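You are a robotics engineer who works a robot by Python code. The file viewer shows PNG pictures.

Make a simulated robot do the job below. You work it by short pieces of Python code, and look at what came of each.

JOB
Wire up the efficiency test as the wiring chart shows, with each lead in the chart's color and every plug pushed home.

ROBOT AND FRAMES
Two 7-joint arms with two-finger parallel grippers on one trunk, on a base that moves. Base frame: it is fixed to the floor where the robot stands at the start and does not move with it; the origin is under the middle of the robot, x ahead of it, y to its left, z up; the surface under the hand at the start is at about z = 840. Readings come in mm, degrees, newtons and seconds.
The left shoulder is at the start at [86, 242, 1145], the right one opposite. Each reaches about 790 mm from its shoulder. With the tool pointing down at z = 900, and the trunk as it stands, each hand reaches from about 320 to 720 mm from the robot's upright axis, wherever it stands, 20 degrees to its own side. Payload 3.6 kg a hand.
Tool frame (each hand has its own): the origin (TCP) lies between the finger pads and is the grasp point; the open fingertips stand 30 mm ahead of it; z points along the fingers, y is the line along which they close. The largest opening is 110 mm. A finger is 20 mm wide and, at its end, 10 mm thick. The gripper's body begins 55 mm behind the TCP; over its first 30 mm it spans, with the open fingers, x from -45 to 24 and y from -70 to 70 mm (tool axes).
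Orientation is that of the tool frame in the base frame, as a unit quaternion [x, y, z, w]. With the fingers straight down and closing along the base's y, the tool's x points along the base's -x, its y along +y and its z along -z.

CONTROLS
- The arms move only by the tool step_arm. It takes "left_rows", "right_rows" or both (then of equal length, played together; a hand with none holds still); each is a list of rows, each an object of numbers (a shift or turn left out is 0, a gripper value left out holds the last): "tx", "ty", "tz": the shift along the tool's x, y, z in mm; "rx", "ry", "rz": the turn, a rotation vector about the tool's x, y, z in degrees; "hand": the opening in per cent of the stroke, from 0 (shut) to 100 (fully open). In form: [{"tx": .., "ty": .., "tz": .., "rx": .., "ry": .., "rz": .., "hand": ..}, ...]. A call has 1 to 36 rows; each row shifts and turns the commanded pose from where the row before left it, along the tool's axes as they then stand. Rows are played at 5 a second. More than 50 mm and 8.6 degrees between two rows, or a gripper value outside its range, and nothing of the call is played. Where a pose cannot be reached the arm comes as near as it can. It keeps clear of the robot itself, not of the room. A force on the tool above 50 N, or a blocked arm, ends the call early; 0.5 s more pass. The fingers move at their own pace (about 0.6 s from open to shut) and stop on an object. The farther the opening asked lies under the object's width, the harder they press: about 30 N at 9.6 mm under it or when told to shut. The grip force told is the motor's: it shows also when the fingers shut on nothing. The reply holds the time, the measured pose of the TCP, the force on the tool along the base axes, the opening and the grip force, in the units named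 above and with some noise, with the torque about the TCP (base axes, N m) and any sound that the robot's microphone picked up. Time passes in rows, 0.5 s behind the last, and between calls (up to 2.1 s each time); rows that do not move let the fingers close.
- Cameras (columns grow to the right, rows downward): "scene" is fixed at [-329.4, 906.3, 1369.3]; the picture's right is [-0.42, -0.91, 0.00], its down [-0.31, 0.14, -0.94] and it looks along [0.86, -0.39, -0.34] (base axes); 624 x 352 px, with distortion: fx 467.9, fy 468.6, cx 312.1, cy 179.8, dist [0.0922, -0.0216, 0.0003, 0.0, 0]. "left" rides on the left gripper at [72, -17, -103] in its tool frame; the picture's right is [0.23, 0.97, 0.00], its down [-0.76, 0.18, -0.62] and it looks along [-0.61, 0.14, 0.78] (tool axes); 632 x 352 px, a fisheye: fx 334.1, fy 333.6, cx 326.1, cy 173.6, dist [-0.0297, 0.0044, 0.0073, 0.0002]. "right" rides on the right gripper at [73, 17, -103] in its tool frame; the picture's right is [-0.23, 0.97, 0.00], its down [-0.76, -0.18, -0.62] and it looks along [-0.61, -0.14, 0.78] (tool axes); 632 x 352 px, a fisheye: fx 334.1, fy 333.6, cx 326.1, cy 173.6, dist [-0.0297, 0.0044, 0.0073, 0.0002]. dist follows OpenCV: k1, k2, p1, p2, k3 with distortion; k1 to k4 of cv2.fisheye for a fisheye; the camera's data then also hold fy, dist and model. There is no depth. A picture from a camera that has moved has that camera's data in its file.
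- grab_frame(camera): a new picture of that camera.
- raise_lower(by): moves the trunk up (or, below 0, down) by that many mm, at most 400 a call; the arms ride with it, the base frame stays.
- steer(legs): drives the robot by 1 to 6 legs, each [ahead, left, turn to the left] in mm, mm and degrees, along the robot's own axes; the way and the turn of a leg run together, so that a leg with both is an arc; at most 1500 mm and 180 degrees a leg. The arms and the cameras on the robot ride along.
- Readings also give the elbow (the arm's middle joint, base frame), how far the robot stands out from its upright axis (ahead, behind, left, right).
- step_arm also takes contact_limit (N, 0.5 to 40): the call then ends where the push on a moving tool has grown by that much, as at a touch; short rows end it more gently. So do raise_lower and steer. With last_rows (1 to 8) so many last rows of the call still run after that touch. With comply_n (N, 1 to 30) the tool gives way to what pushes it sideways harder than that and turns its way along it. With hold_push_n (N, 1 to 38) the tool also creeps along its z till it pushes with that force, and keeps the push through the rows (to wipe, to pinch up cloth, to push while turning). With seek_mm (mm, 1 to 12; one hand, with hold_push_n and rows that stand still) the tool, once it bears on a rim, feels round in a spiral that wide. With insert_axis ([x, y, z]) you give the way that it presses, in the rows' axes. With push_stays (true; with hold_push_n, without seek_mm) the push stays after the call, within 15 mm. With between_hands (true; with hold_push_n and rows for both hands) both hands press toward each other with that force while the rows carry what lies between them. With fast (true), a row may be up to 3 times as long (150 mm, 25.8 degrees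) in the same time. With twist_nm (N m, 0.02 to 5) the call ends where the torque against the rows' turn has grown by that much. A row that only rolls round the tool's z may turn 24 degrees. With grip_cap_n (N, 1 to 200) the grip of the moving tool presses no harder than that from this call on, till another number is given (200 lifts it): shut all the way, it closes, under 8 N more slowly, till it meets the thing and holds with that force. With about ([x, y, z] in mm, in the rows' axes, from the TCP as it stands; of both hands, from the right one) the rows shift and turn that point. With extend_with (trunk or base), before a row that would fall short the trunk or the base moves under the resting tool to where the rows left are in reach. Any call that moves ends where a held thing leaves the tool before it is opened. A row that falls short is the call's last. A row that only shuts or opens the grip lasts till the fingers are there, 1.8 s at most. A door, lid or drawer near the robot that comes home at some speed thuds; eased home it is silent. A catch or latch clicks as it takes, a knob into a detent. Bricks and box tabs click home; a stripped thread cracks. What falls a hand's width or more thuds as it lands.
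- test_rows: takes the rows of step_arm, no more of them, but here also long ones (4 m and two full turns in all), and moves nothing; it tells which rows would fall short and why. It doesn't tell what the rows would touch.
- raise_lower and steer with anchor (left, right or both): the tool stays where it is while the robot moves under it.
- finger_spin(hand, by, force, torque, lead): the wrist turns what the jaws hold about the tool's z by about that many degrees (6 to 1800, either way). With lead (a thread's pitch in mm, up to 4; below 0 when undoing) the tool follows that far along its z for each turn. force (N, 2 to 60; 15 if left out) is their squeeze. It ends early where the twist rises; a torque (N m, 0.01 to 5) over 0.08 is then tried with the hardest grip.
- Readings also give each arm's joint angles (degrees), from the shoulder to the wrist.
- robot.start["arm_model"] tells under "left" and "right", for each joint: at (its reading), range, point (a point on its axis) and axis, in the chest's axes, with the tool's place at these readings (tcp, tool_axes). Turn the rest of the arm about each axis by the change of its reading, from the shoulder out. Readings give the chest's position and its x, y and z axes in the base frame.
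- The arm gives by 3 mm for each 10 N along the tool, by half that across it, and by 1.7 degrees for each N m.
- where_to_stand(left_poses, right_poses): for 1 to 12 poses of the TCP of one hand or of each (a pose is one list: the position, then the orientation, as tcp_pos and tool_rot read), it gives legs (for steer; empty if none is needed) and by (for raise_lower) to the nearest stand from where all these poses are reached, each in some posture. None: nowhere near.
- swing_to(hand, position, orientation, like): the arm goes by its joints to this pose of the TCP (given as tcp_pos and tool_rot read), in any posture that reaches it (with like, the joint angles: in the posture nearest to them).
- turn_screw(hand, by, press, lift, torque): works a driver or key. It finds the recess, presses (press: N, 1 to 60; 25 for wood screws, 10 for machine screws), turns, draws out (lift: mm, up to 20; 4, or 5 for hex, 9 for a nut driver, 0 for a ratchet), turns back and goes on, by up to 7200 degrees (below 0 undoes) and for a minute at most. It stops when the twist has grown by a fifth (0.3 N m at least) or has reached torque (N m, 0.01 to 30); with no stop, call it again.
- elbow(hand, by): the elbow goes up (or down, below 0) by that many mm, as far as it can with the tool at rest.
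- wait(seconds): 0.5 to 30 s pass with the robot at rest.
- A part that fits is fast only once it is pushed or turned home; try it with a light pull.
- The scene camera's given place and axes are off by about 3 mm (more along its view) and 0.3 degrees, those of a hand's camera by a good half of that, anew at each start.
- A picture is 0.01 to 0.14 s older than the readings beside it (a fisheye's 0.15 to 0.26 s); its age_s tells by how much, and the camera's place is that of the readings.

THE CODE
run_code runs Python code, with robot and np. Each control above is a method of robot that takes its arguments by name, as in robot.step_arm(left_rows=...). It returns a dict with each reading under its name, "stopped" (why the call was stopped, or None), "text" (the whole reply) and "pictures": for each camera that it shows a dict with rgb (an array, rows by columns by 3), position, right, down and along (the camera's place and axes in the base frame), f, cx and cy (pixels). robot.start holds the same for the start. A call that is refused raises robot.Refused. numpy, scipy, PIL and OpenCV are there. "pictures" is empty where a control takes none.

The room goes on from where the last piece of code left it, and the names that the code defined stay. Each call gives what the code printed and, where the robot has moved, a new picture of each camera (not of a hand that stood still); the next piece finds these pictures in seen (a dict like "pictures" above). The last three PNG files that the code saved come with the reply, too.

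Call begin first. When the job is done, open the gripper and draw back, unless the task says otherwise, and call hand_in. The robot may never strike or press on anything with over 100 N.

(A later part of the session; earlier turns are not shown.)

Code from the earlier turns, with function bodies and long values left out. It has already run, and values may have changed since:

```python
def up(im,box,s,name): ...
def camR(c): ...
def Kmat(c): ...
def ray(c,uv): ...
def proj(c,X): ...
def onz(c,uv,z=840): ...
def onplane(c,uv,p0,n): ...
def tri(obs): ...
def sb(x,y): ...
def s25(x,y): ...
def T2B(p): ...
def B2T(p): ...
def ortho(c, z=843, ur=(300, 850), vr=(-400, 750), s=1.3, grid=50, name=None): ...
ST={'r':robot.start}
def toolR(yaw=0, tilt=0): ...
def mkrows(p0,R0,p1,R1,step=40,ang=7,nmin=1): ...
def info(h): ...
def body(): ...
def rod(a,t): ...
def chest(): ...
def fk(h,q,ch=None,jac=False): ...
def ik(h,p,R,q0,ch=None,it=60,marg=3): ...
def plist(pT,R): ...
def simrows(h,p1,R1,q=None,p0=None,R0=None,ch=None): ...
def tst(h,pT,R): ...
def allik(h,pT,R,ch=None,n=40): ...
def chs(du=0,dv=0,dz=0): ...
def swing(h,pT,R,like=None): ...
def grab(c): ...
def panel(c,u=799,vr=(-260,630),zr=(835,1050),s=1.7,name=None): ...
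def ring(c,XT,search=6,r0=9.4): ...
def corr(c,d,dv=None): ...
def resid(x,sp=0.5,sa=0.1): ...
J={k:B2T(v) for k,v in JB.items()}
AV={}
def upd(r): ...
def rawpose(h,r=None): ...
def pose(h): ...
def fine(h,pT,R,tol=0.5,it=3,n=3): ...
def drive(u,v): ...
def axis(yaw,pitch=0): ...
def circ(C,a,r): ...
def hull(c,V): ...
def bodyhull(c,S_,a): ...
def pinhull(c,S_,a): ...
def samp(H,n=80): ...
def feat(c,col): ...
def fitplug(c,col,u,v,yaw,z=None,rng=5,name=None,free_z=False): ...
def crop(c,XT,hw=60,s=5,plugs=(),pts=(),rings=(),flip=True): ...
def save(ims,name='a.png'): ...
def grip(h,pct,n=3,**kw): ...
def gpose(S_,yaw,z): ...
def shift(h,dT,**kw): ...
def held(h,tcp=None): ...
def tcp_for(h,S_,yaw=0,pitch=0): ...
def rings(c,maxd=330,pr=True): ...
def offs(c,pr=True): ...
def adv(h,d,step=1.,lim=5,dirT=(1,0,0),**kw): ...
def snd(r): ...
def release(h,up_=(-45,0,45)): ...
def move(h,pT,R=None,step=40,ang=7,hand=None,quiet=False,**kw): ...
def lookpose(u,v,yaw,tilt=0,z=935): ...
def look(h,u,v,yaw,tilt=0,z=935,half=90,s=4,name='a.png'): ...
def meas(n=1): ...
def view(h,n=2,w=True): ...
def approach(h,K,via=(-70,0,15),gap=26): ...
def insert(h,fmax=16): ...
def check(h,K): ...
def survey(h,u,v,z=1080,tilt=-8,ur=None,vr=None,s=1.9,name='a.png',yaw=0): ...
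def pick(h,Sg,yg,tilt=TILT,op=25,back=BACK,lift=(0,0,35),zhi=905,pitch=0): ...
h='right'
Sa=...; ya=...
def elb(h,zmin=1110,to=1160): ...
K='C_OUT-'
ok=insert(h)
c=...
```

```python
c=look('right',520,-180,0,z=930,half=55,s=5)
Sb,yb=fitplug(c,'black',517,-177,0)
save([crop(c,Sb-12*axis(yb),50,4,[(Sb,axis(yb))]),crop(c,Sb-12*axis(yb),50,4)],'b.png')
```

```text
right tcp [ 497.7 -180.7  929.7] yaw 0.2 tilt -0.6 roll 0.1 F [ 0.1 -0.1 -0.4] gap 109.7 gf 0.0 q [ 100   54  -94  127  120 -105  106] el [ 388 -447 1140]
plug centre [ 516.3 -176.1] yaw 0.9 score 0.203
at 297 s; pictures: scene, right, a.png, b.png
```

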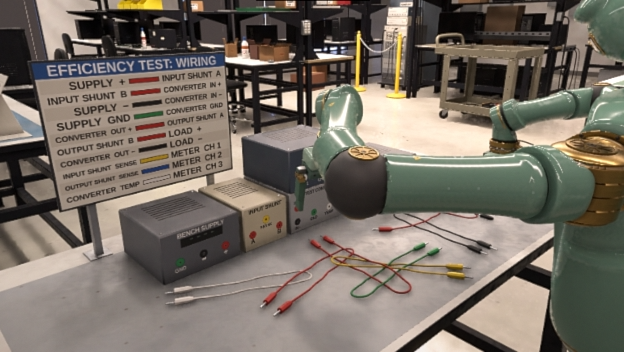

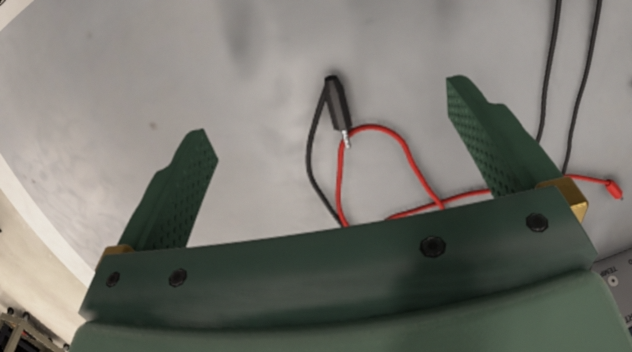

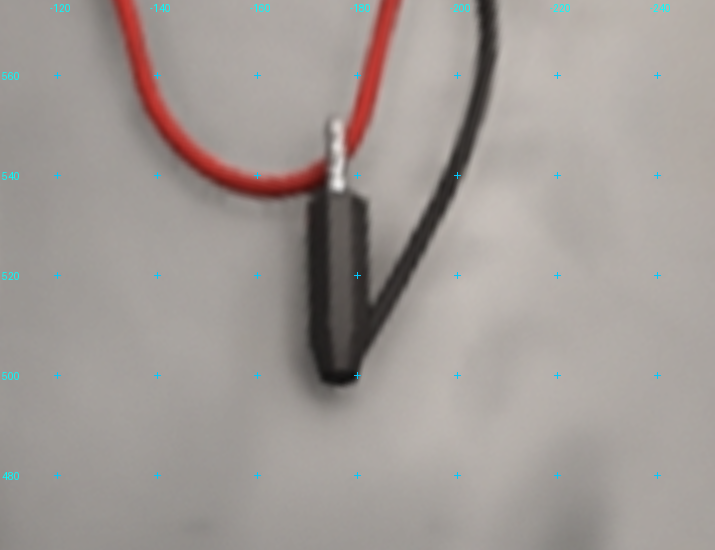

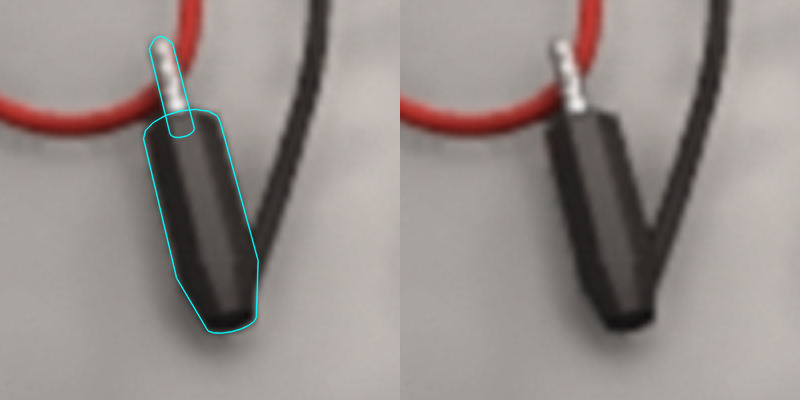

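```python
R0=toolR(yb,0); g=Sb-9*axis(yb)
move(h,[g[0],g[1],892],R0,hand=17,quiet=True); view(h,n=1)
r=move(h,[g[0],g[1],874.3],R0,step=4,contact_limit=4)
grip(h,0,5); info(h)
rear=Sb-34*axis(yb)
shift(h,[0,0,8],quiet=True)
g2=rear+np.array([0,-10,0])+25*axis(yb+90)
move(h,[g2[0],g2[1],882],toolR(yb+90,0),step=8,ang=5)
move(h,[g2[0],g2[1],874.8],step=3,contact_limit=3,quiet=True)
grip(h,22,3); shift(h,[0,0,30],quiet=True)
cc=g2-8*axis(yb+90)
c=look(h,cc[0],cc[1],yb+90,z=930,half=60,s=4)
Sb,yb=fitplug(c,'black',cc[0],cc[1],yb+90)
save([crop(c,Sb-12*axis(yb),50,4,[(Sb,axis(yb))])],'b.png')
```

```text
right tcp [ 523.4 -177.   875. ] yaw 0.8 tilt -0.2 roll 0.4 F [-1.1 -0.7  1.1] gap 18.9 gf 0.0 q [ 91  51 -94 119 110 -99  99] el [ 396 -433 1111]
right tcp [ 522.8 -177.1  875.2] yaw 0.7 tilt -0.3 roll 0.4 F [-0.3 -0.4  0.2] gap 11.0 gf 29.7 q [ 91  51 -94 120 110 -99  99] el [ 396 -433 1111]
right tcp [ 499.6 -161.8  881.6] yaw 91.3 tilt -0.3 roll -0.0 F [-0.1 -0.1 -0.3] gap 11.0 gf 30.4 q [  85   50  -87  125  111 -107   18] el [ 397 -430 1087]
right tcp [ 500.1 -192.5  930.4] yaw 90.8 tilt 0.0 roll 0.0 F [-0.8  0.3  0.1] gap 109.9 gf 0.1 q [  92   56  -85  127  121 -111   16] el [ 380 -456 1121]
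plug centre [ 497.1 -171.6] yaw 91.2 score 0.183
at 310 s; pictures: scene, right, a.png, b.png
```

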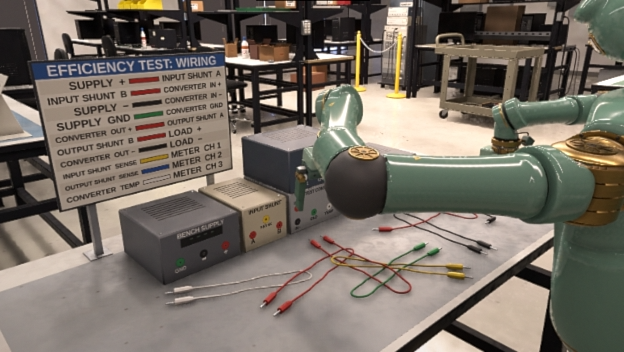

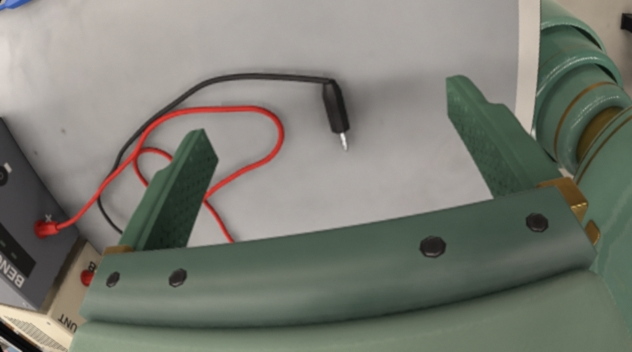

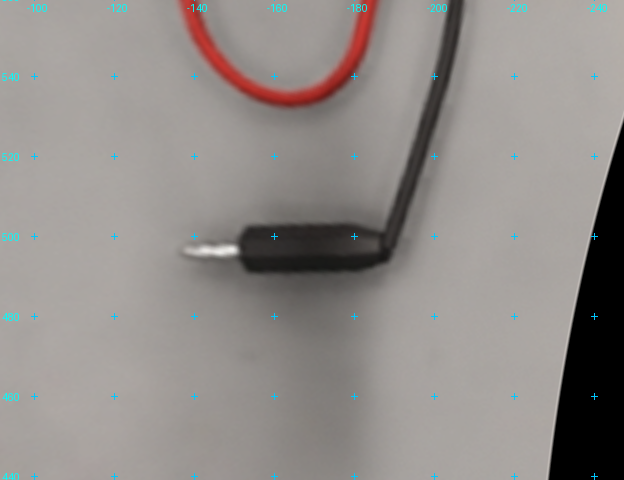

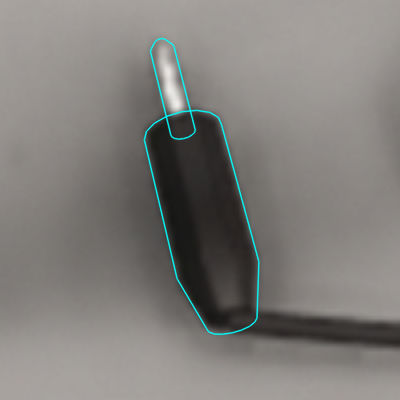

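```python
K='L_-'
if pick(h,Sb,yb,op=23,lift=(0,0,35)):
    move(h,*tcp_for(h,[620,-225,895],yaw=60),step=15,quiet=True)
    move(h,*tcp_for(h,[710,-230,895],yaw=15),step=15)
    c=approach(h,K,via=(-60,-5,10))
    save([crop(c,held(h)[0],60,3,[held(h)],rings=[ST['Jt']])],'b.png')
```

```text
touch at -0.0 True [-0.6  0.4  1.2]
right tcp [ 497.2 -182.1  871.7] yaw 90.8 tilt 29.7 roll 0.3 F [0.8 1.2 1.3] gap 10.7 gf 30.2 q [ 68  68 -74 122 112 -72 -23] el [ 304 -489 1075]
in hand [-11.1  -0.1  36. ]
gap 10.7 F [0.2 0.7 0.7]
right tcp [ 682.9 -237.3  920.7] yaw 15.0 tilt 30.1 roll 0.3 F [-0.2  0.3 -0.6] gap 10.7 gf 29.8 q [ 81  56 -75 103  84 -78  57] el [ 373 -450 1085]

err [-32.4   0.2  -2.2] F [ 0.1 -0.  -1.2]
err [-25.3  -0.9   1.4] ax [57.3  0.   0.2]
right tcp [ 748.2 -207.1  906.7] yaw 0.0 tilt 30.2 roll 0.0 F [0.9 0.5 0.6] gap 10.7 gf 30.2 q [ 83  40 -76  86  78 -83  72] el [ 428 -388 1074]
at 329 s; pictures: scene, right, a.png, b.png
```

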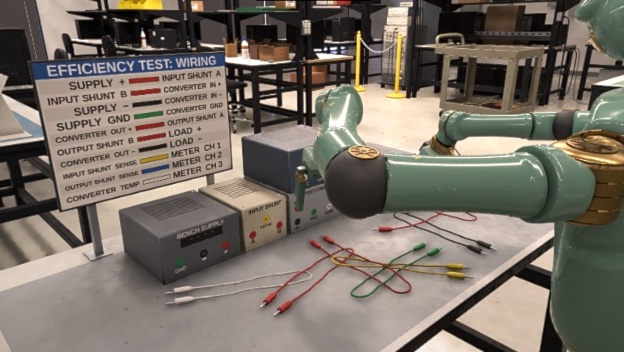

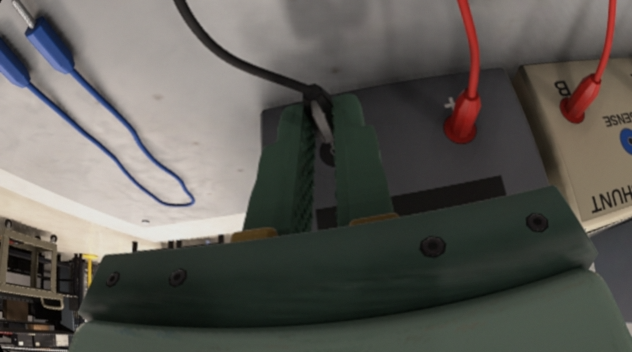

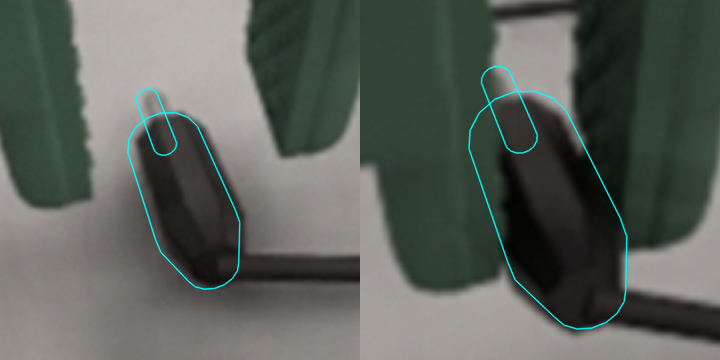

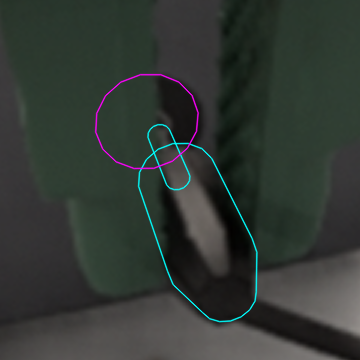

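```python
ST['Jt']=ST['Jt']+np.array([0,0,0.6])
ok=insert(h)
if ok:
    release(h); check(h,K); elb(h)
    move(h,[660,-60,990],toolR(30,10),hand=100,quiet=True)
    c=look(h,655,78,70,z=945,half=70,s=3.5)
```

```text
half [-11.8  -0.2  -1. ] [-2.1 -2.4  0.2]  []
-8.2:3N -5.5:4N -4.4:6N -4.1:7N -3.7:11N -0.3:8N 1.3:7N 0.7:13N 0.7:16N 0.5:20N end [ 0.5 -0.9 -2.3] [-20.   -2.7  -1.4] no snap
at 345 s; pictures: scene, right
```

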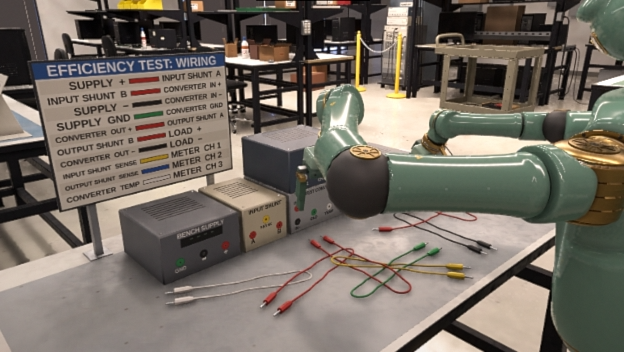

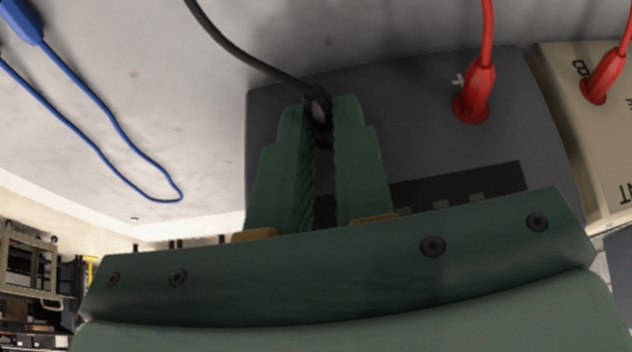

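```python
SND=[]
def upd(r):
    if 'left_tcp_pos' in r: ST['r']=r; AV.clear()
    for l in snd(r): SND.append((r.get('time_s'),l))
    return r
def meas(n=1):
    rr=[upd(robot.wait(seconds=0.5)) for i in range(min(n,2))]
    for h in ('left','right'): AV[h+'F']=B2T(np.mean([r[h+'_contact_force'] for r in rr],0))
def insert(h,fmax=16):
    Jt=ST['Jt']; e=held(h)[0]-Jt; n0=len(SND)
    r=adv(h,-11-e[0],1.2,lim=6,dirT=np.array([-11-e[0],-e[1]*.7,-e[2]*.7])/(-11-e[0])); c=view(h,n=1); e=held(h)[0]-Jt; F=AV[h+'F']
    print('half',e,F,'stopped' if r['stopped'] else '',snd(r))
    if e[0]<-14: print('RIM?'); return False
    log=[]
    for i in range(14):
        n1=len(SND); r=adv(h,3 if i<2 else 1.5,1,lim=9); c=view(h,n=1); e=held(h)[0]-Jt; F=AV[h+'F']
        log.append('%.1f:%.0fN%s'%(e[0],-F[0],'*' if len(SND)>n1 else ''))
        if F[0]<-fmax or e[0]>3.5: break
    snap=len(SND)>n0
    print(' '.join(log),'end',e,F,SND[n0:] if snap else 'no snap')
    return snap and e[0]>-3 and F[0]<-fmax
release(h); c=check(h,K)
move(h,[715,-235,935],toolR(55,10),hand=70)
c=view(h); offs(c)
save([crop(c,J[k]-[15,0,0],45,5,[(J[k],axis(0))]) for k in ('L_-','L_+')])
```

```text
right tcp [ 727.4 -206.1  964.8] yaw -0.2 tilt 30.1 roll -0.2 F [0.5 0.3 0.2] gap 22.0 gf 0.0 q [ 88  43 -75  94  86 -93  78] el [ 422 -405 1096]
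right tcp [ 715.3 -232.6  935. ] yaw 55.2 tilt 10.1 roll 0.1 F [ 0.3 -0.3 -1. ] gap 77.5 gf 0.0 q [  87   39  -71   73  115 -106   10] el [ 438 -388 1094]
at 353 s; pictures: scene, right, b.png, a.png
```

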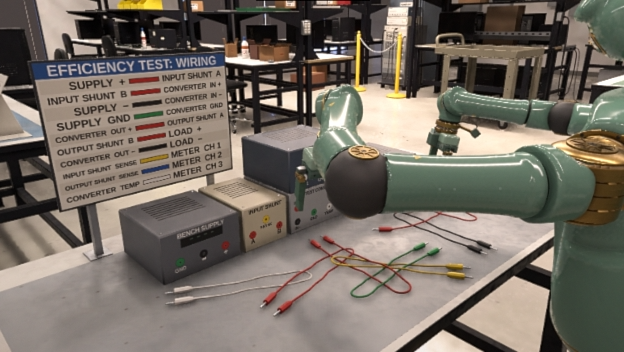

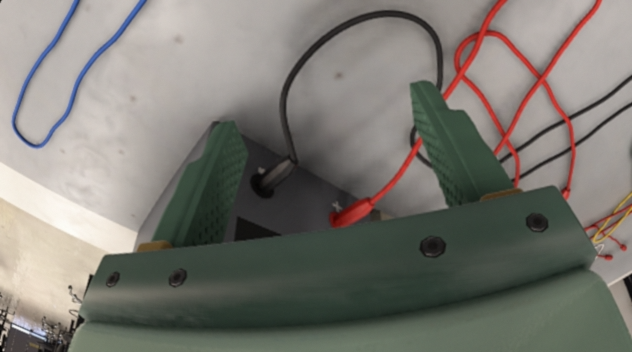

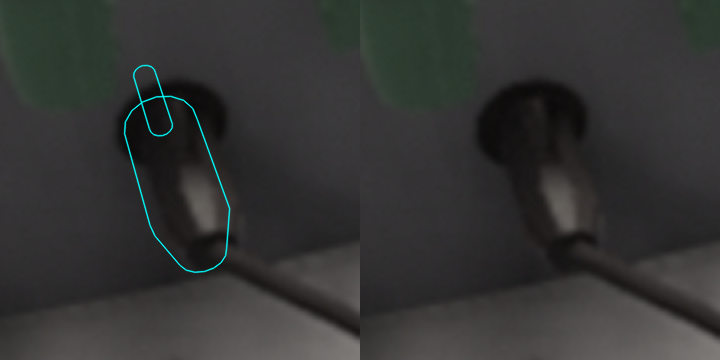

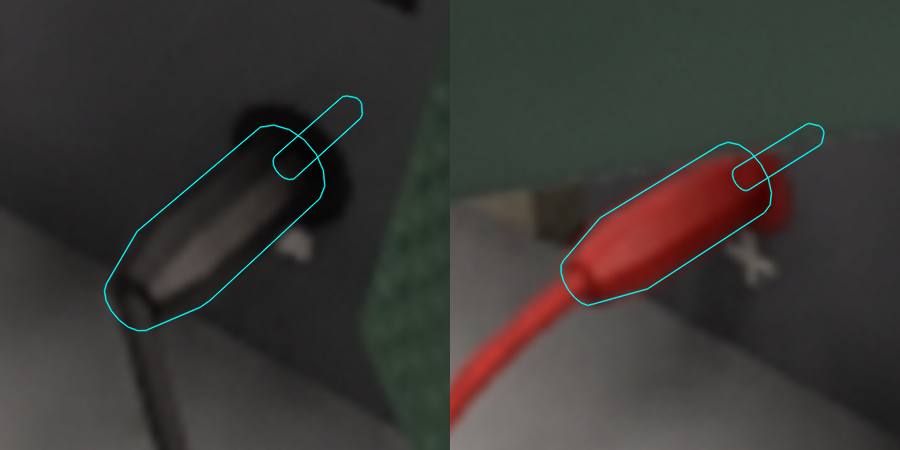

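```python
move(h,[650,-80,990],toolR(55,5),hand=100,quiet=True); elb(h)
c=look(h,645,78,70,z=945,half=70,s=3.5)
```

```text
right tcp [633.3  50.4 944.9] yaw 70.3 tilt 0.1 roll 0.6 F [-0.2  0.2  0.5] gap 110.0 gf 0.1 q [  95    4  -84   71  122 -115   34] el [ 492 -204 1119]
at 356 s; pictures: scene, right, a.png
```

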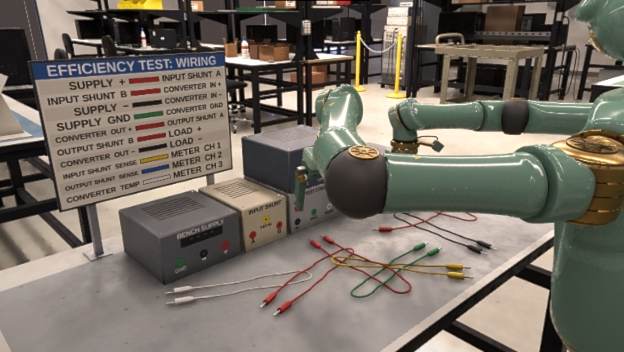

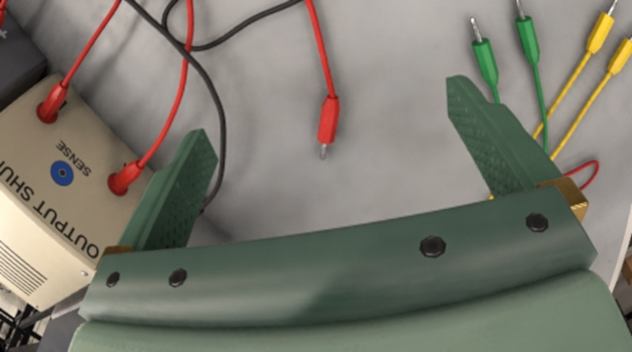

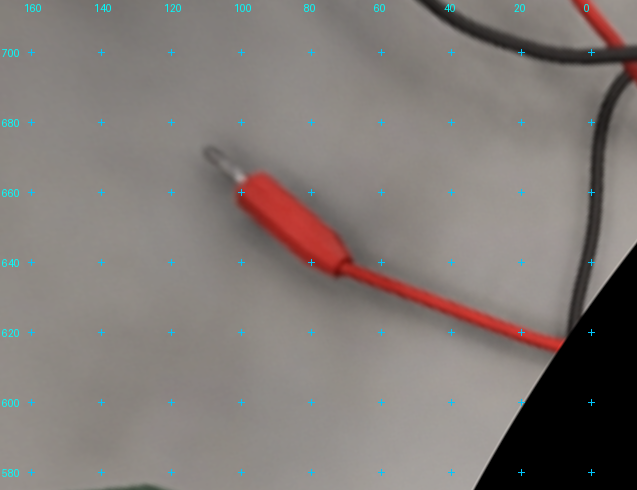

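```python
Sg,yg=fitplug(c,'red',650,84,48)
K='C_OUT+'
if pick(h,Sg,yg,op=24,lift=(0,0,45)):
    c=approach(h,K,via=(-75,0,10))
    save([crop(c,held(h)[0],60,3,[held(h)],rings=[ST['Jt']])],'c.png')
    if insert(h): release(h); check(h,K)
```

```text
plug centre [649.6  83.7] yaw 49.5 score 0.383
touch at +0.4 True [-0.3 -0.1 -0.1]
right tcp [642.1  76.  870.5] yaw 49.6 tilt 29.9 roll 0.0 F [ 0.4  1.  -0.3] gap 11.0 gf 29.3 q [ 77  15 -79  90  77 -78  47] el [ 465 -261 1028]
in hand [-11.8  -0.7  35. ]
gap 11.0 F [-0.3 -0.4 -0.8]
C_IN+(-0.1,0.9) C_IN-(-0.1,0.9) C_GND(0.0,0.9) C_TEMP(0.2,0.8) M1(0.0,0.6) O_S(0.8,0.8)
  offset [0.5 0.4 0.6] rms px 0.06
err [-32.4  -1.   -0.7] F [-0.6  0.5 -0.2]
err [-25.8   1.   -0. ] ax [57.3  0.3 -0.2]
right tcp [749.   84.1 933.8] yaw 0.3 tilt 29.8 roll 0.4 F [ 0.8 -0.1 -0.3] gap 11.0 gf 29.7 q [ 89  -6 -79  55  76 -93  89] el [ 484 -150 1090]
half [-13.1   0.4  -2.4] [-3.7 -2.2 -1.2]  []
-9.5:1N -7.8:6N -6.3:9N -5.1:8N -2.2:9N* -1.8:9N -1.3:14N -2.0:19N end [-2.   0.2 -1.5] [-19.1  -6.3  -3. ] [(381.4, 'heard: snap')]
right tcp [726.2  82.6 991.3] yaw 0.0 tilt 29.9 roll 0.2 F [ 0.2  0.5 -0.8] gap 21.9 gf 0.0 q [  93   -3  -75   65   83 -106   97] el [ 490 -165 1113]
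at 391 s; pictures: scene, right, a.png, c.png, b.png
```

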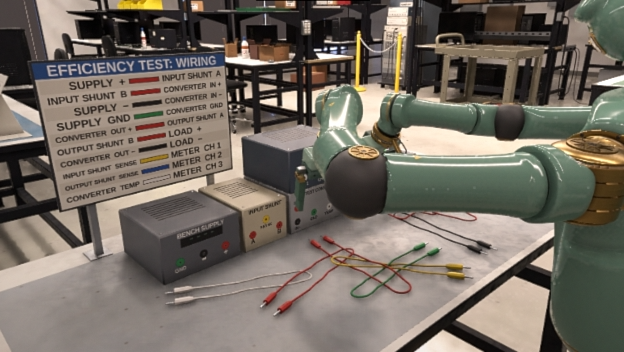

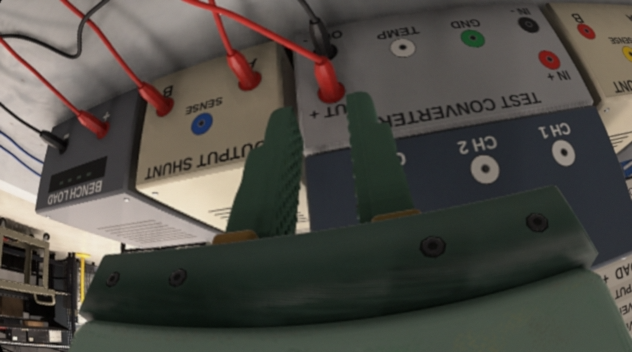

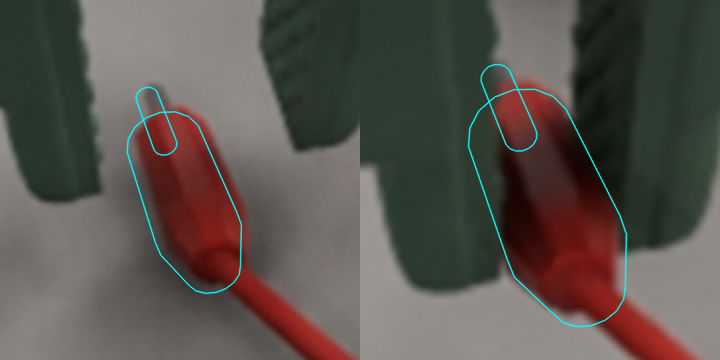

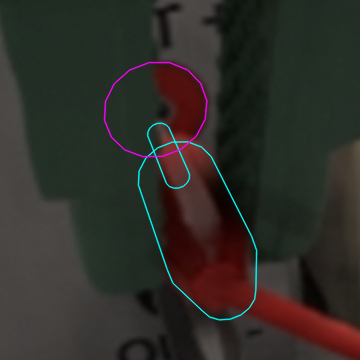

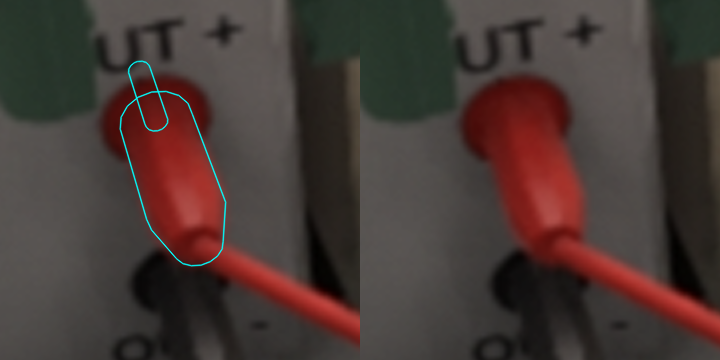

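```python
move('right',[640,-60,1030],toolR(0,20),quiet=True)
move('right',[520,-380,1060],toolR(20,10),hand=100)
h='left'
move(h,[540,220,1000],toolR(-70,0),quiet=True); elb(h)
c=look(h,518,105,-90,z=940,half=70,s=3.5)
Sa,ya=fitplug(c,'green',536,103,-92); Sb,yb=fitplug(c,'green',499,103,-92)
save([crop(c,s_-12*axis(y_),45,4,[(s_,axis(y_))]) for s_,y_ in ((Sa,ya),(Sb,yb))],'b.png')
q,w=simrows(h,T2B([535,115,872]),toolR(-90,30)); print(q,w)
q,w=simrows(h,T2B([480,-190,900]),toolR(-90,30),q,T2B([535,115,872]),toolR(-90,30)); print(q,w,B2T(fk(h,q)[2][3]))
```

```text
right tcp [ 519.7 -379.8 1061.8] yaw 20.0 tilt 10.1 roll 0.3 F [ 0.3  0.8 -0.8] gap 109.5 gf 0.1 q [  92   83  -60  115  139 -124   56] el [ 248 -514 1151]
left tcp [519.7 134.1 938.6] yaw -89.8 tilt 0.1 roll 0.4 F [ 0.3 -0.3  0.5] gap 110.3 gf 0.1 q [  96   33  -88  116  122 -111   30] el [ 459  416 1122]
plug centre [539.3 104.2] yaw -92.9 score 0.324
plug centre [502.3 102.6] yaw -92.8 score 0.322
[ 67.3  41.9 -70.  113.4 102.5 -81.7  -2.6] 0.020754538676034506
[ 75.4 -10.2 -80.   84.9  87.9 -84.3  24.4] 0.008489562860876388 [ 453.8  190.1 1022. ]
at 399 s; pictures: scene, right, left, a.png, b.png
```

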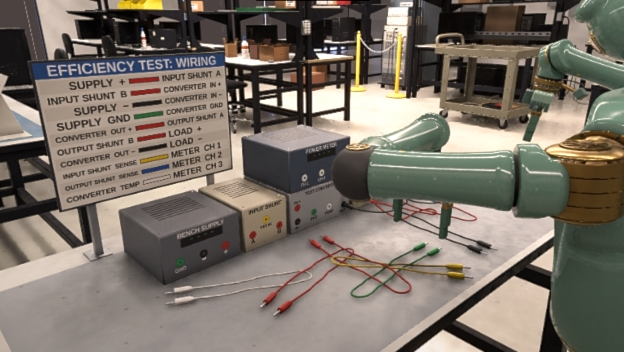

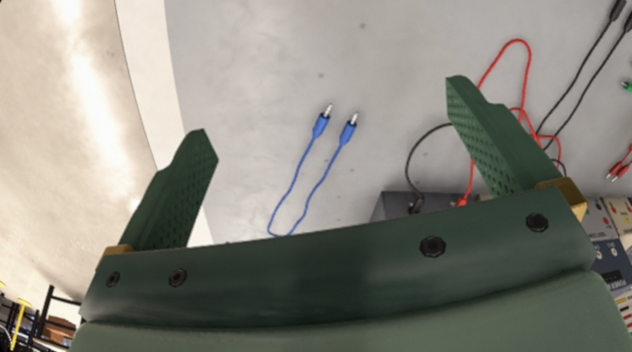

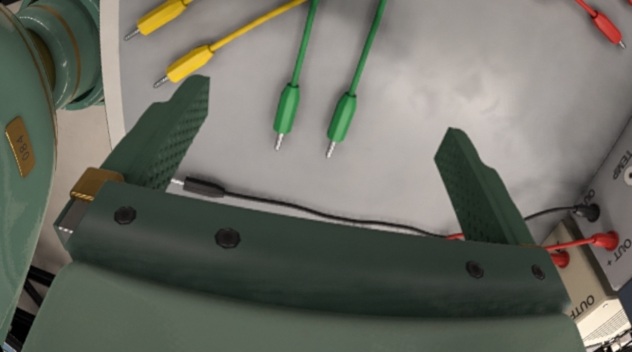

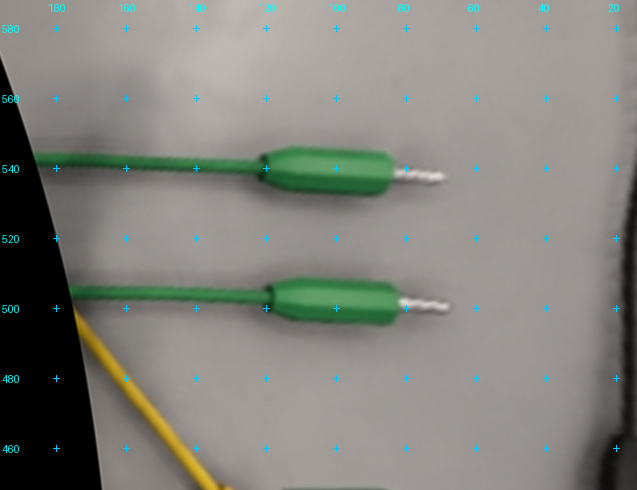

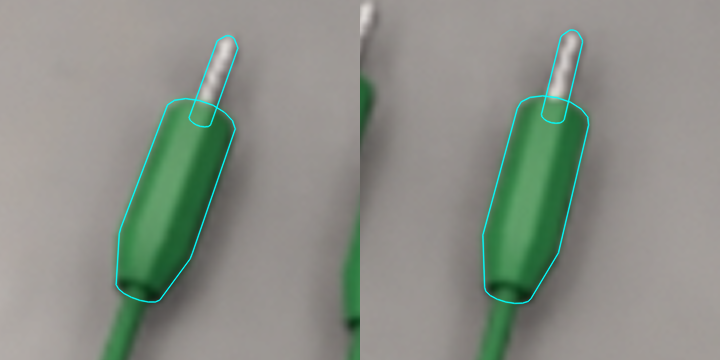

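```python
if pick(h,Sa,ya,op=23,lift=(0,-15,15)):
    move(h,*tcp_for(h,[525,-60,863],yaw=-93),step=12,quiet=True)
    move(h,*tcp_for(h,[490,-230,866],yaw=-95),step=12); meas(1); print(AV[h+'F'])
    ortho(grab('scene'),ur=(350,810),vr=(-300,650),s=1.3,name='b.png')
```

```text
touch at -0.6 True [-1.  -0.2  1.6]
left tcp [539.1 115.5 871.4] yaw -92.5 tilt 30.0 roll 0.1 F [-0.7 -0.2 -0.4] gap 10.6 gf 29.7 q [ 68  42 -70 112 105 -82  -6] el [ 396  458 1017]
in hand [-11.8   0.5  36.1]
gap 10.6 F [ 0.2  0.6 -0.1]
left tcp [ 494.1 -202.8  891.5] yaw -94.8 tilt 29.7 roll -0.1 F [ 0.3  0.1 -0.4] gap 10.6 gf 29.5 q [ 77 -13 -80  77  92 -82  14] el [ 454  175 1028]
[ 0.4  0.3 -0.5]
at 415 s; pictures: scene, left, a.png, b.png
```

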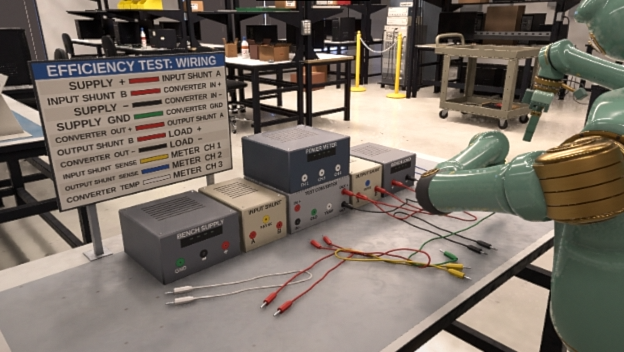

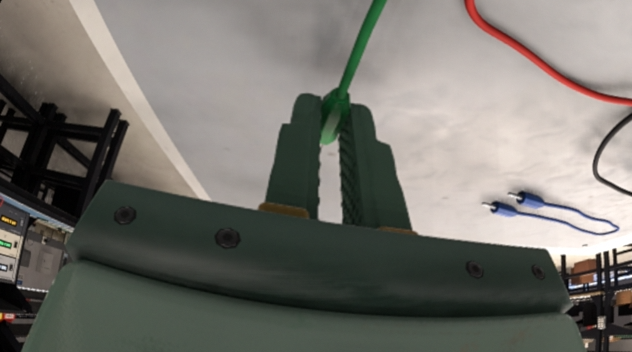

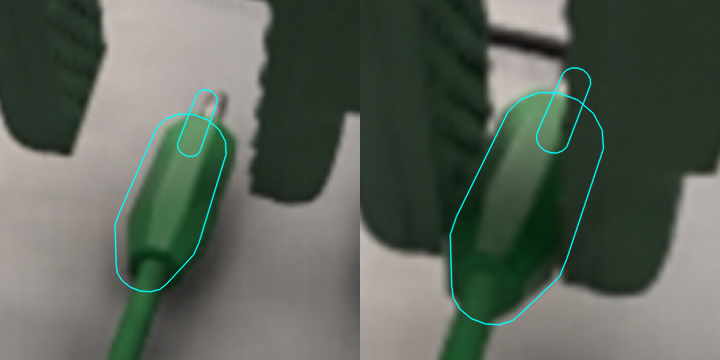

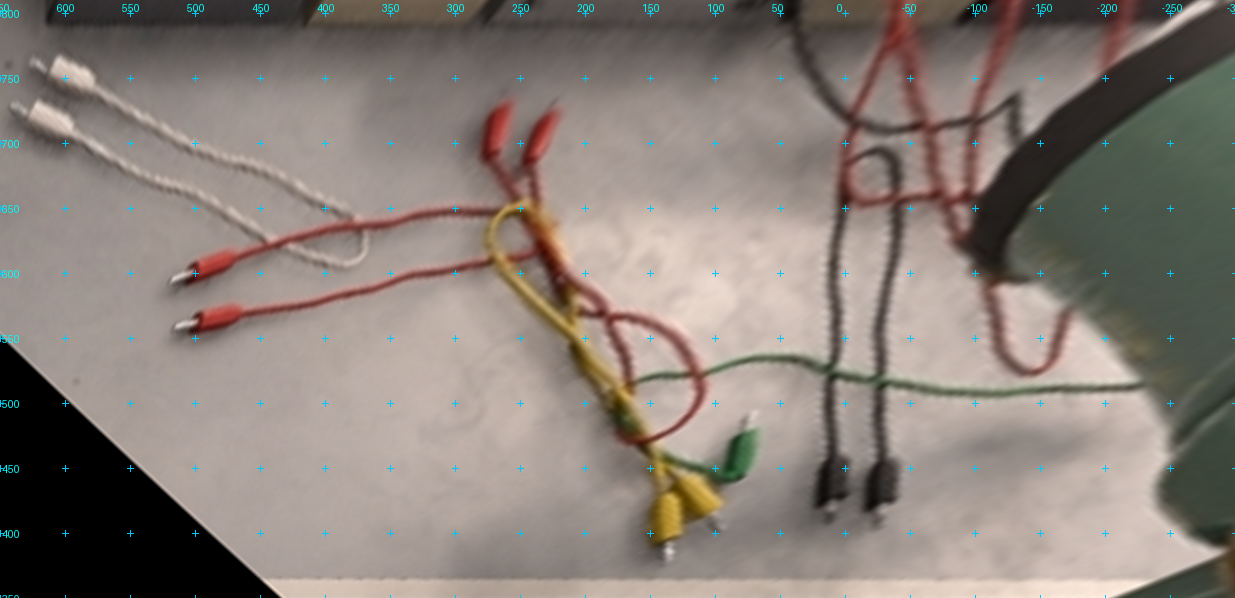

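```python
def scene(n=4):
    cs=[grab('scene') for i in range(n)]; c=dict(cs[0]); c['rgb']=np.mean([a['rgb'] for a in cs],0).round().astype(np.uint8); return c
cs=scene(); up(cs['rgb'],(300,225,500,290),7,'a.png')
```

```text
at 415 s; pictures: a.png
```

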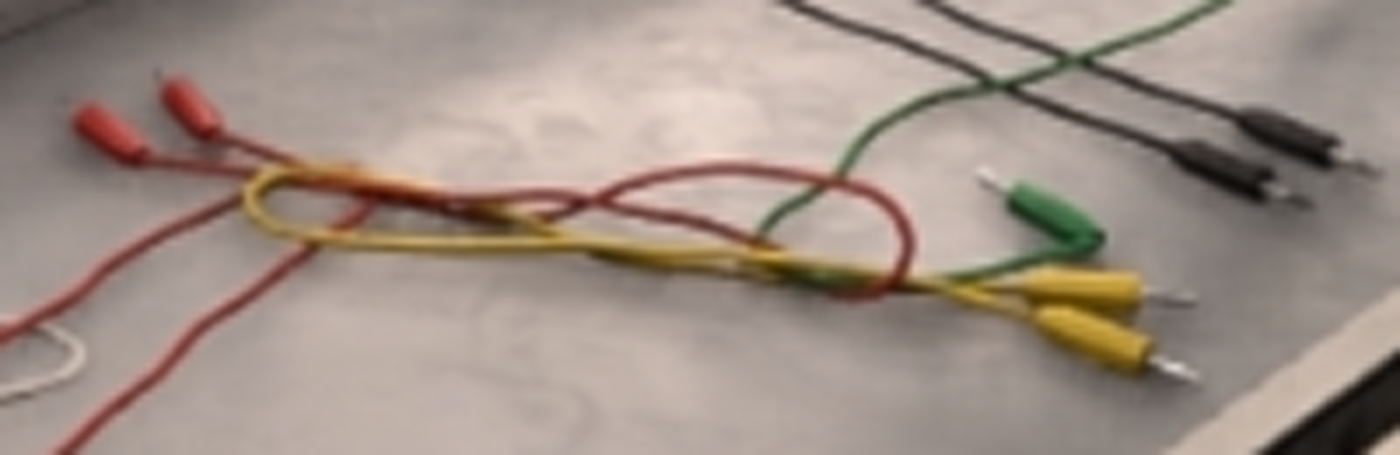

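```python
def laydown(h,u,v,yaw):
    move(h,*tcp_for(h,[u,v,856],yaw=yaw),step=15,quiet=True)
    adv(h,13,1.5,lim=2.5,dirT=(0,0,-1)); adv(h,0.5,1,lim=None,dirT=(0,0,1))
    view(h,n=1); S_,a=held(h); grip(h,23,3); shift(h,[0,0,35],step=15,quiet=True); print('laid at',S_-17*a); return S_-17*a
laydown(h,490,-225,-95)
move(h,[500,60,990],toolR(-50,5),hand=100,quiet=True); elb(h)
c=look(h,490,150,-10,z=945,half=100,s=4.5,name='a.png')
c2=look(h,610,215,-10,z=945,half=100,s=4.5,name='b.png')
```

```text
laid at [ 492.7 -209.   846.8]
left tcp [460.8 155.4 944.5] yaw -10.2 tilt 0.0 roll 0.1 F [-0.7 -0.2 -0.2] gap 109.7 gf 0.1 q [ 109   38 -101  131  120  -98  111] el [ 438  441 1179]
left tcp [578.5 220.8 943.5] yaw -9.8 tilt 0.2 roll -0.0 F [0.3 0.4 0.3] gap 109.7 gf 0.0 q [ 105   43  -98  108  123 -101   85] el [ 427  466 1161]
at 428 s; pictures: scene, left, a.png, b.png
```

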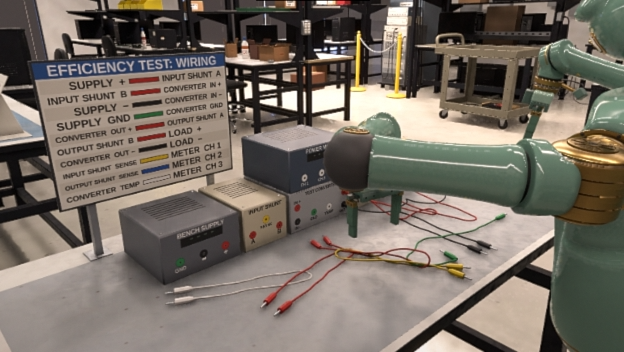

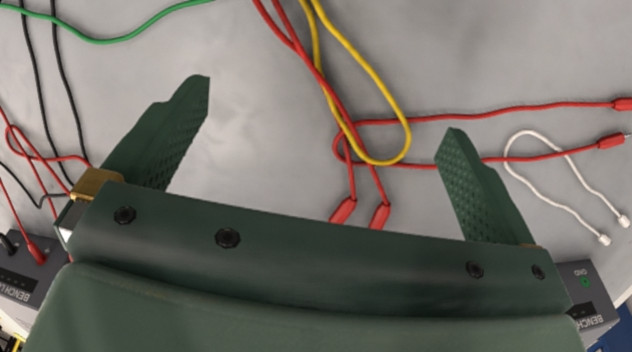

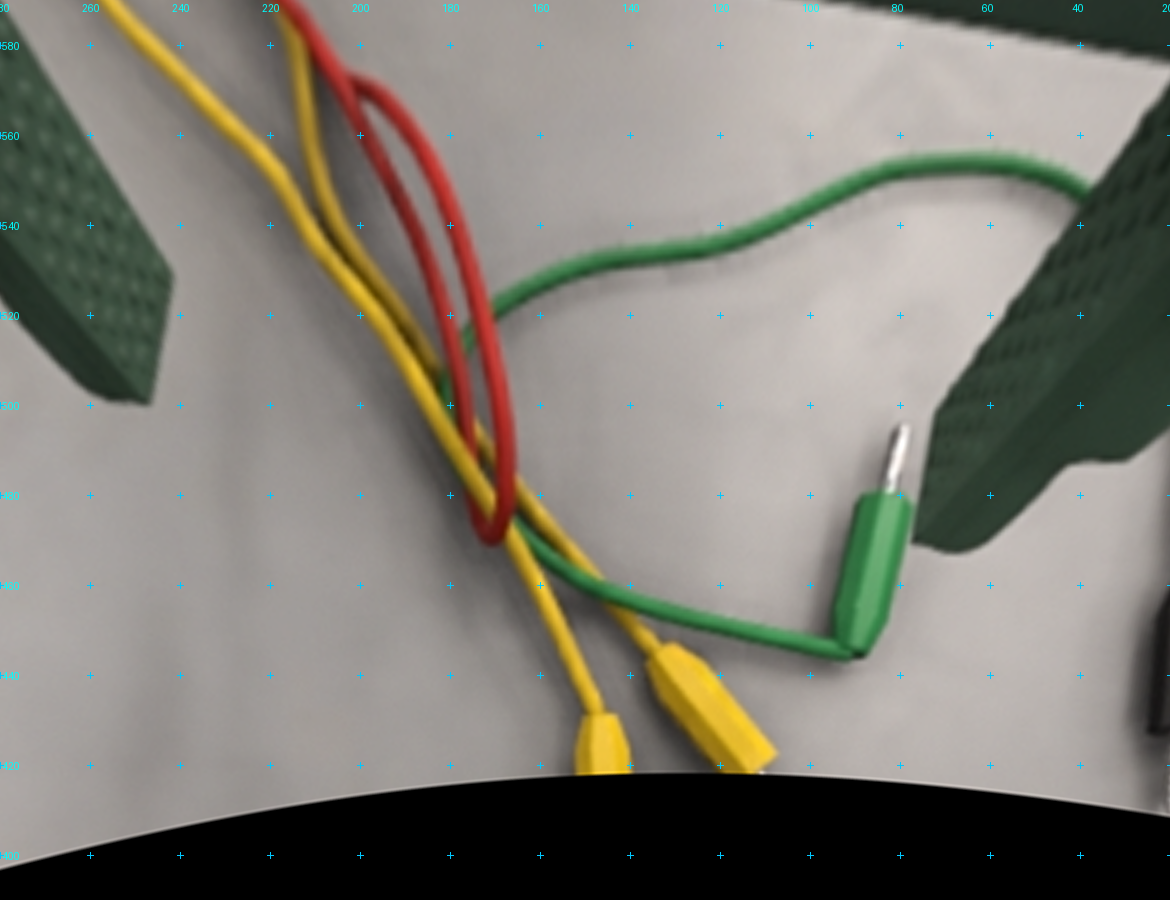

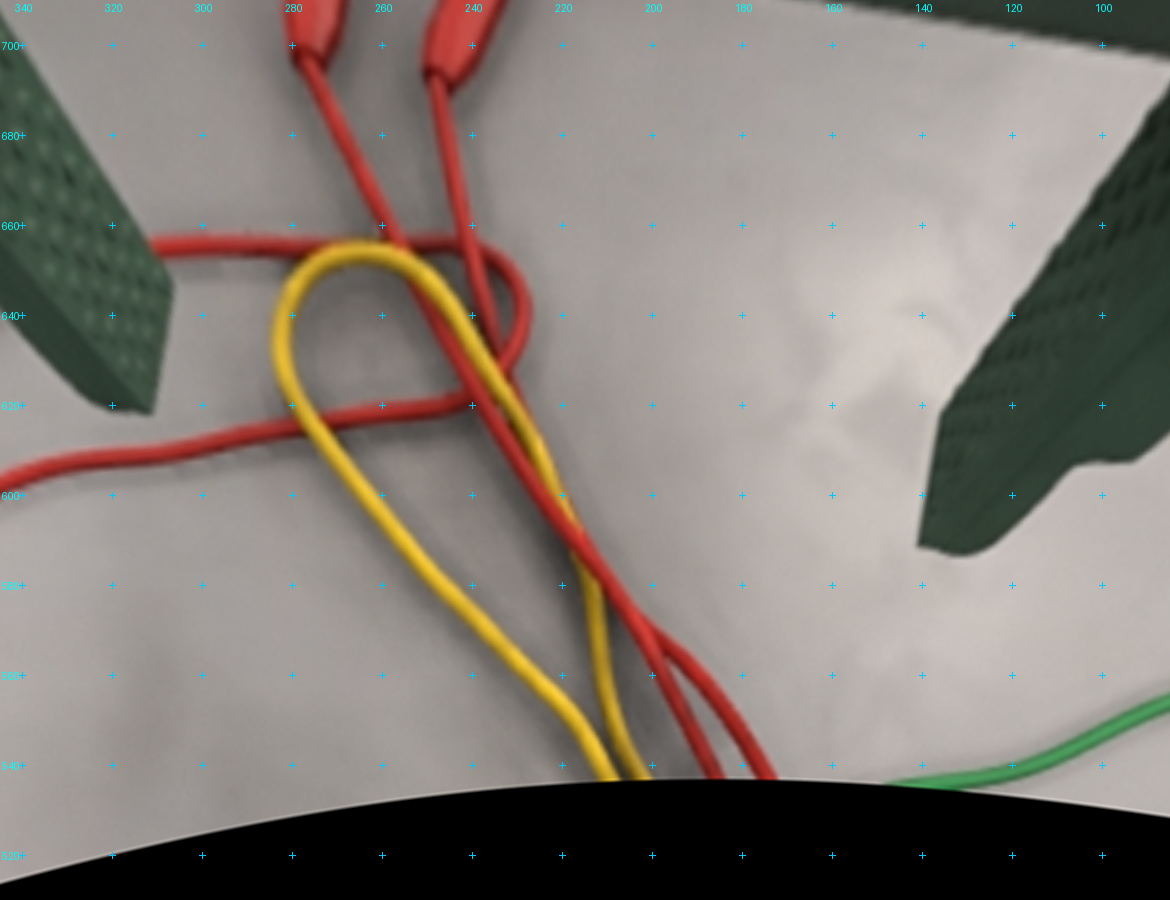

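```python
move(h,[520,-20,985],toolR(-70,0),quiet=True)
c=look(h,493,-209,-90,z=940,name=None); elb(h)
Sg,yg=fitplug(c,'green',492.7,-209,-95)
K='C_GND'
if pick(h,Sg,yg,op=24,lift=(0,0,40)):
    move(h,*tcp_for(h,[540,-100,960],yaw=-70),step=15,quiet=True)
    move(h,*tcp_for(h,[620,90,950],yaw=-30),step=15,quiet=True)
    move(h,*tcp_for(h,[700,190,915],yaw=0),step=15); elb(h,1060,1110)
    c=approach(h,K,via=(-60,0,10))
    save([crop(c,held(h)[0],60,3,[held(h)],rings=[ST['Jt']])],'c.png')
```

```text
OFF by 16.4 mm 2.0 deg ['left hand out of reach, approached as far as the arm can: row 5 (row 5: joint 2 at its end (1 is at the shoulder); short by 16.0 mm and 2.0 degrees)']
left tcp [ 496.  -165.5  945.4] yaw -88.0 tilt 0.3 roll -0.1 F [-0.3 -0.6  0.5] gap 109.7 gf 0.0 q [  99  -23  -90   64  123 -109   34] el [ 452  122 1137]
plug centre [ 493.6 -200.4] yaw -93.1 score 0.305
touch at -0.2 True [-1.1 -0.1  0.7]
left tcp [ 493.3 -188.1  872.1] yaw -93.2 tilt 30.0 roll -0.1 F [0.9 0.2 1.3] gap 10.9 gf 30.2 q [ 77  -9 -85  80  90 -76  15] el [ 457  193 1029]
in hand [-12.3   1.1  37.2]
gap 10.9 F [-0.4  0.4 -0.2]
left tcp [670.8 189.1 942.3] yaw -0.2 tilt 30.0 roll 0.4 F [0.  0.1 1.1] gap 10.9 gf 30.2 q [ 93  38 -88 106  84 -94  99] el [ 440  442 1110]
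I_A(-1.4,0.3) C_TEMP(-0.6,0.0)
  offset [ 0.5 -0.7 -0.1] rms px 0.13
err [-33.5  -1.8  -1. ] F [ 1.3  0.6 -0.2]
err [-26.   -0.4  -0. ] ax [57.3 -0.2 -0.2]
left tcp [746.7 195.9 906.4] yaw -0.2 tilt 29.8 roll -0.3 F [ 0.2 -0.4  0.1] gap 10.9 gf 30.4 q [ 88  31 -85  84  79 -83  82] el [ 454  414 1089]
at 455 s; pictures: scene, left, a.png, c.png
```

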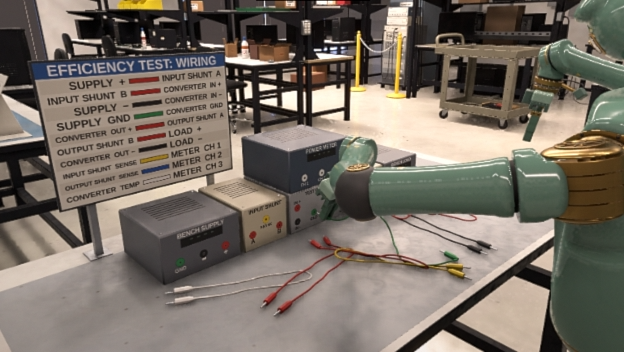

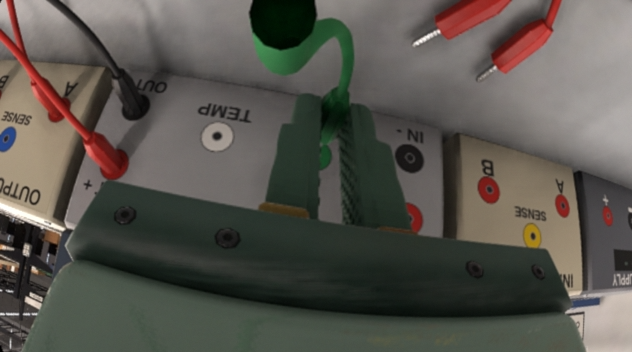

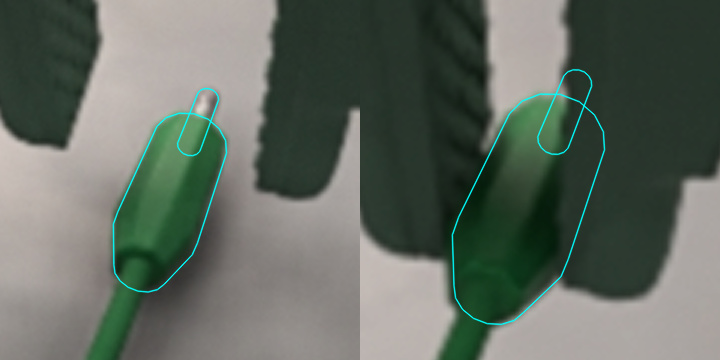

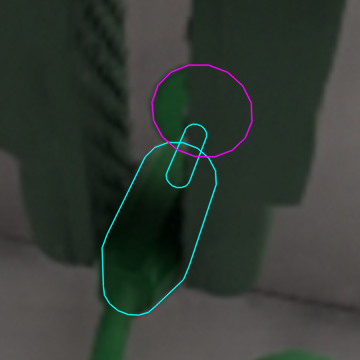

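```python
if insert(h):
    release(h,up_=(-15,0,30)); check(h,K)
    cs=scene(); up(cs['rgb'],(280,160,500,290),5,'a.png')
```

```text
half [-12.    0.1  -0.2] [-2.8  0.7  1.2]  []
-9.0:2N -7.1:3N -4.9:6N -4.9:7N -4.9:10N -3.1:8N 0.6:9N* 0.9:10N 0.3:16N -0.6:21N end [-0.6 -0.8 -1. ] [-20.7   2.4   0.3] [(466.8, 'heard: snap')]
left tcp [756.9 196.9 950.2] yaw -0.1 tilt 30.1 roll -0.4 F [0.2 0.5 0.2] gap 21.9 gf 0.0 q [ 92  30 -83  83  84 -88  80] el [ 459  405 1108]
at 477 s; pictures: scene, left, b.png, a.png
```

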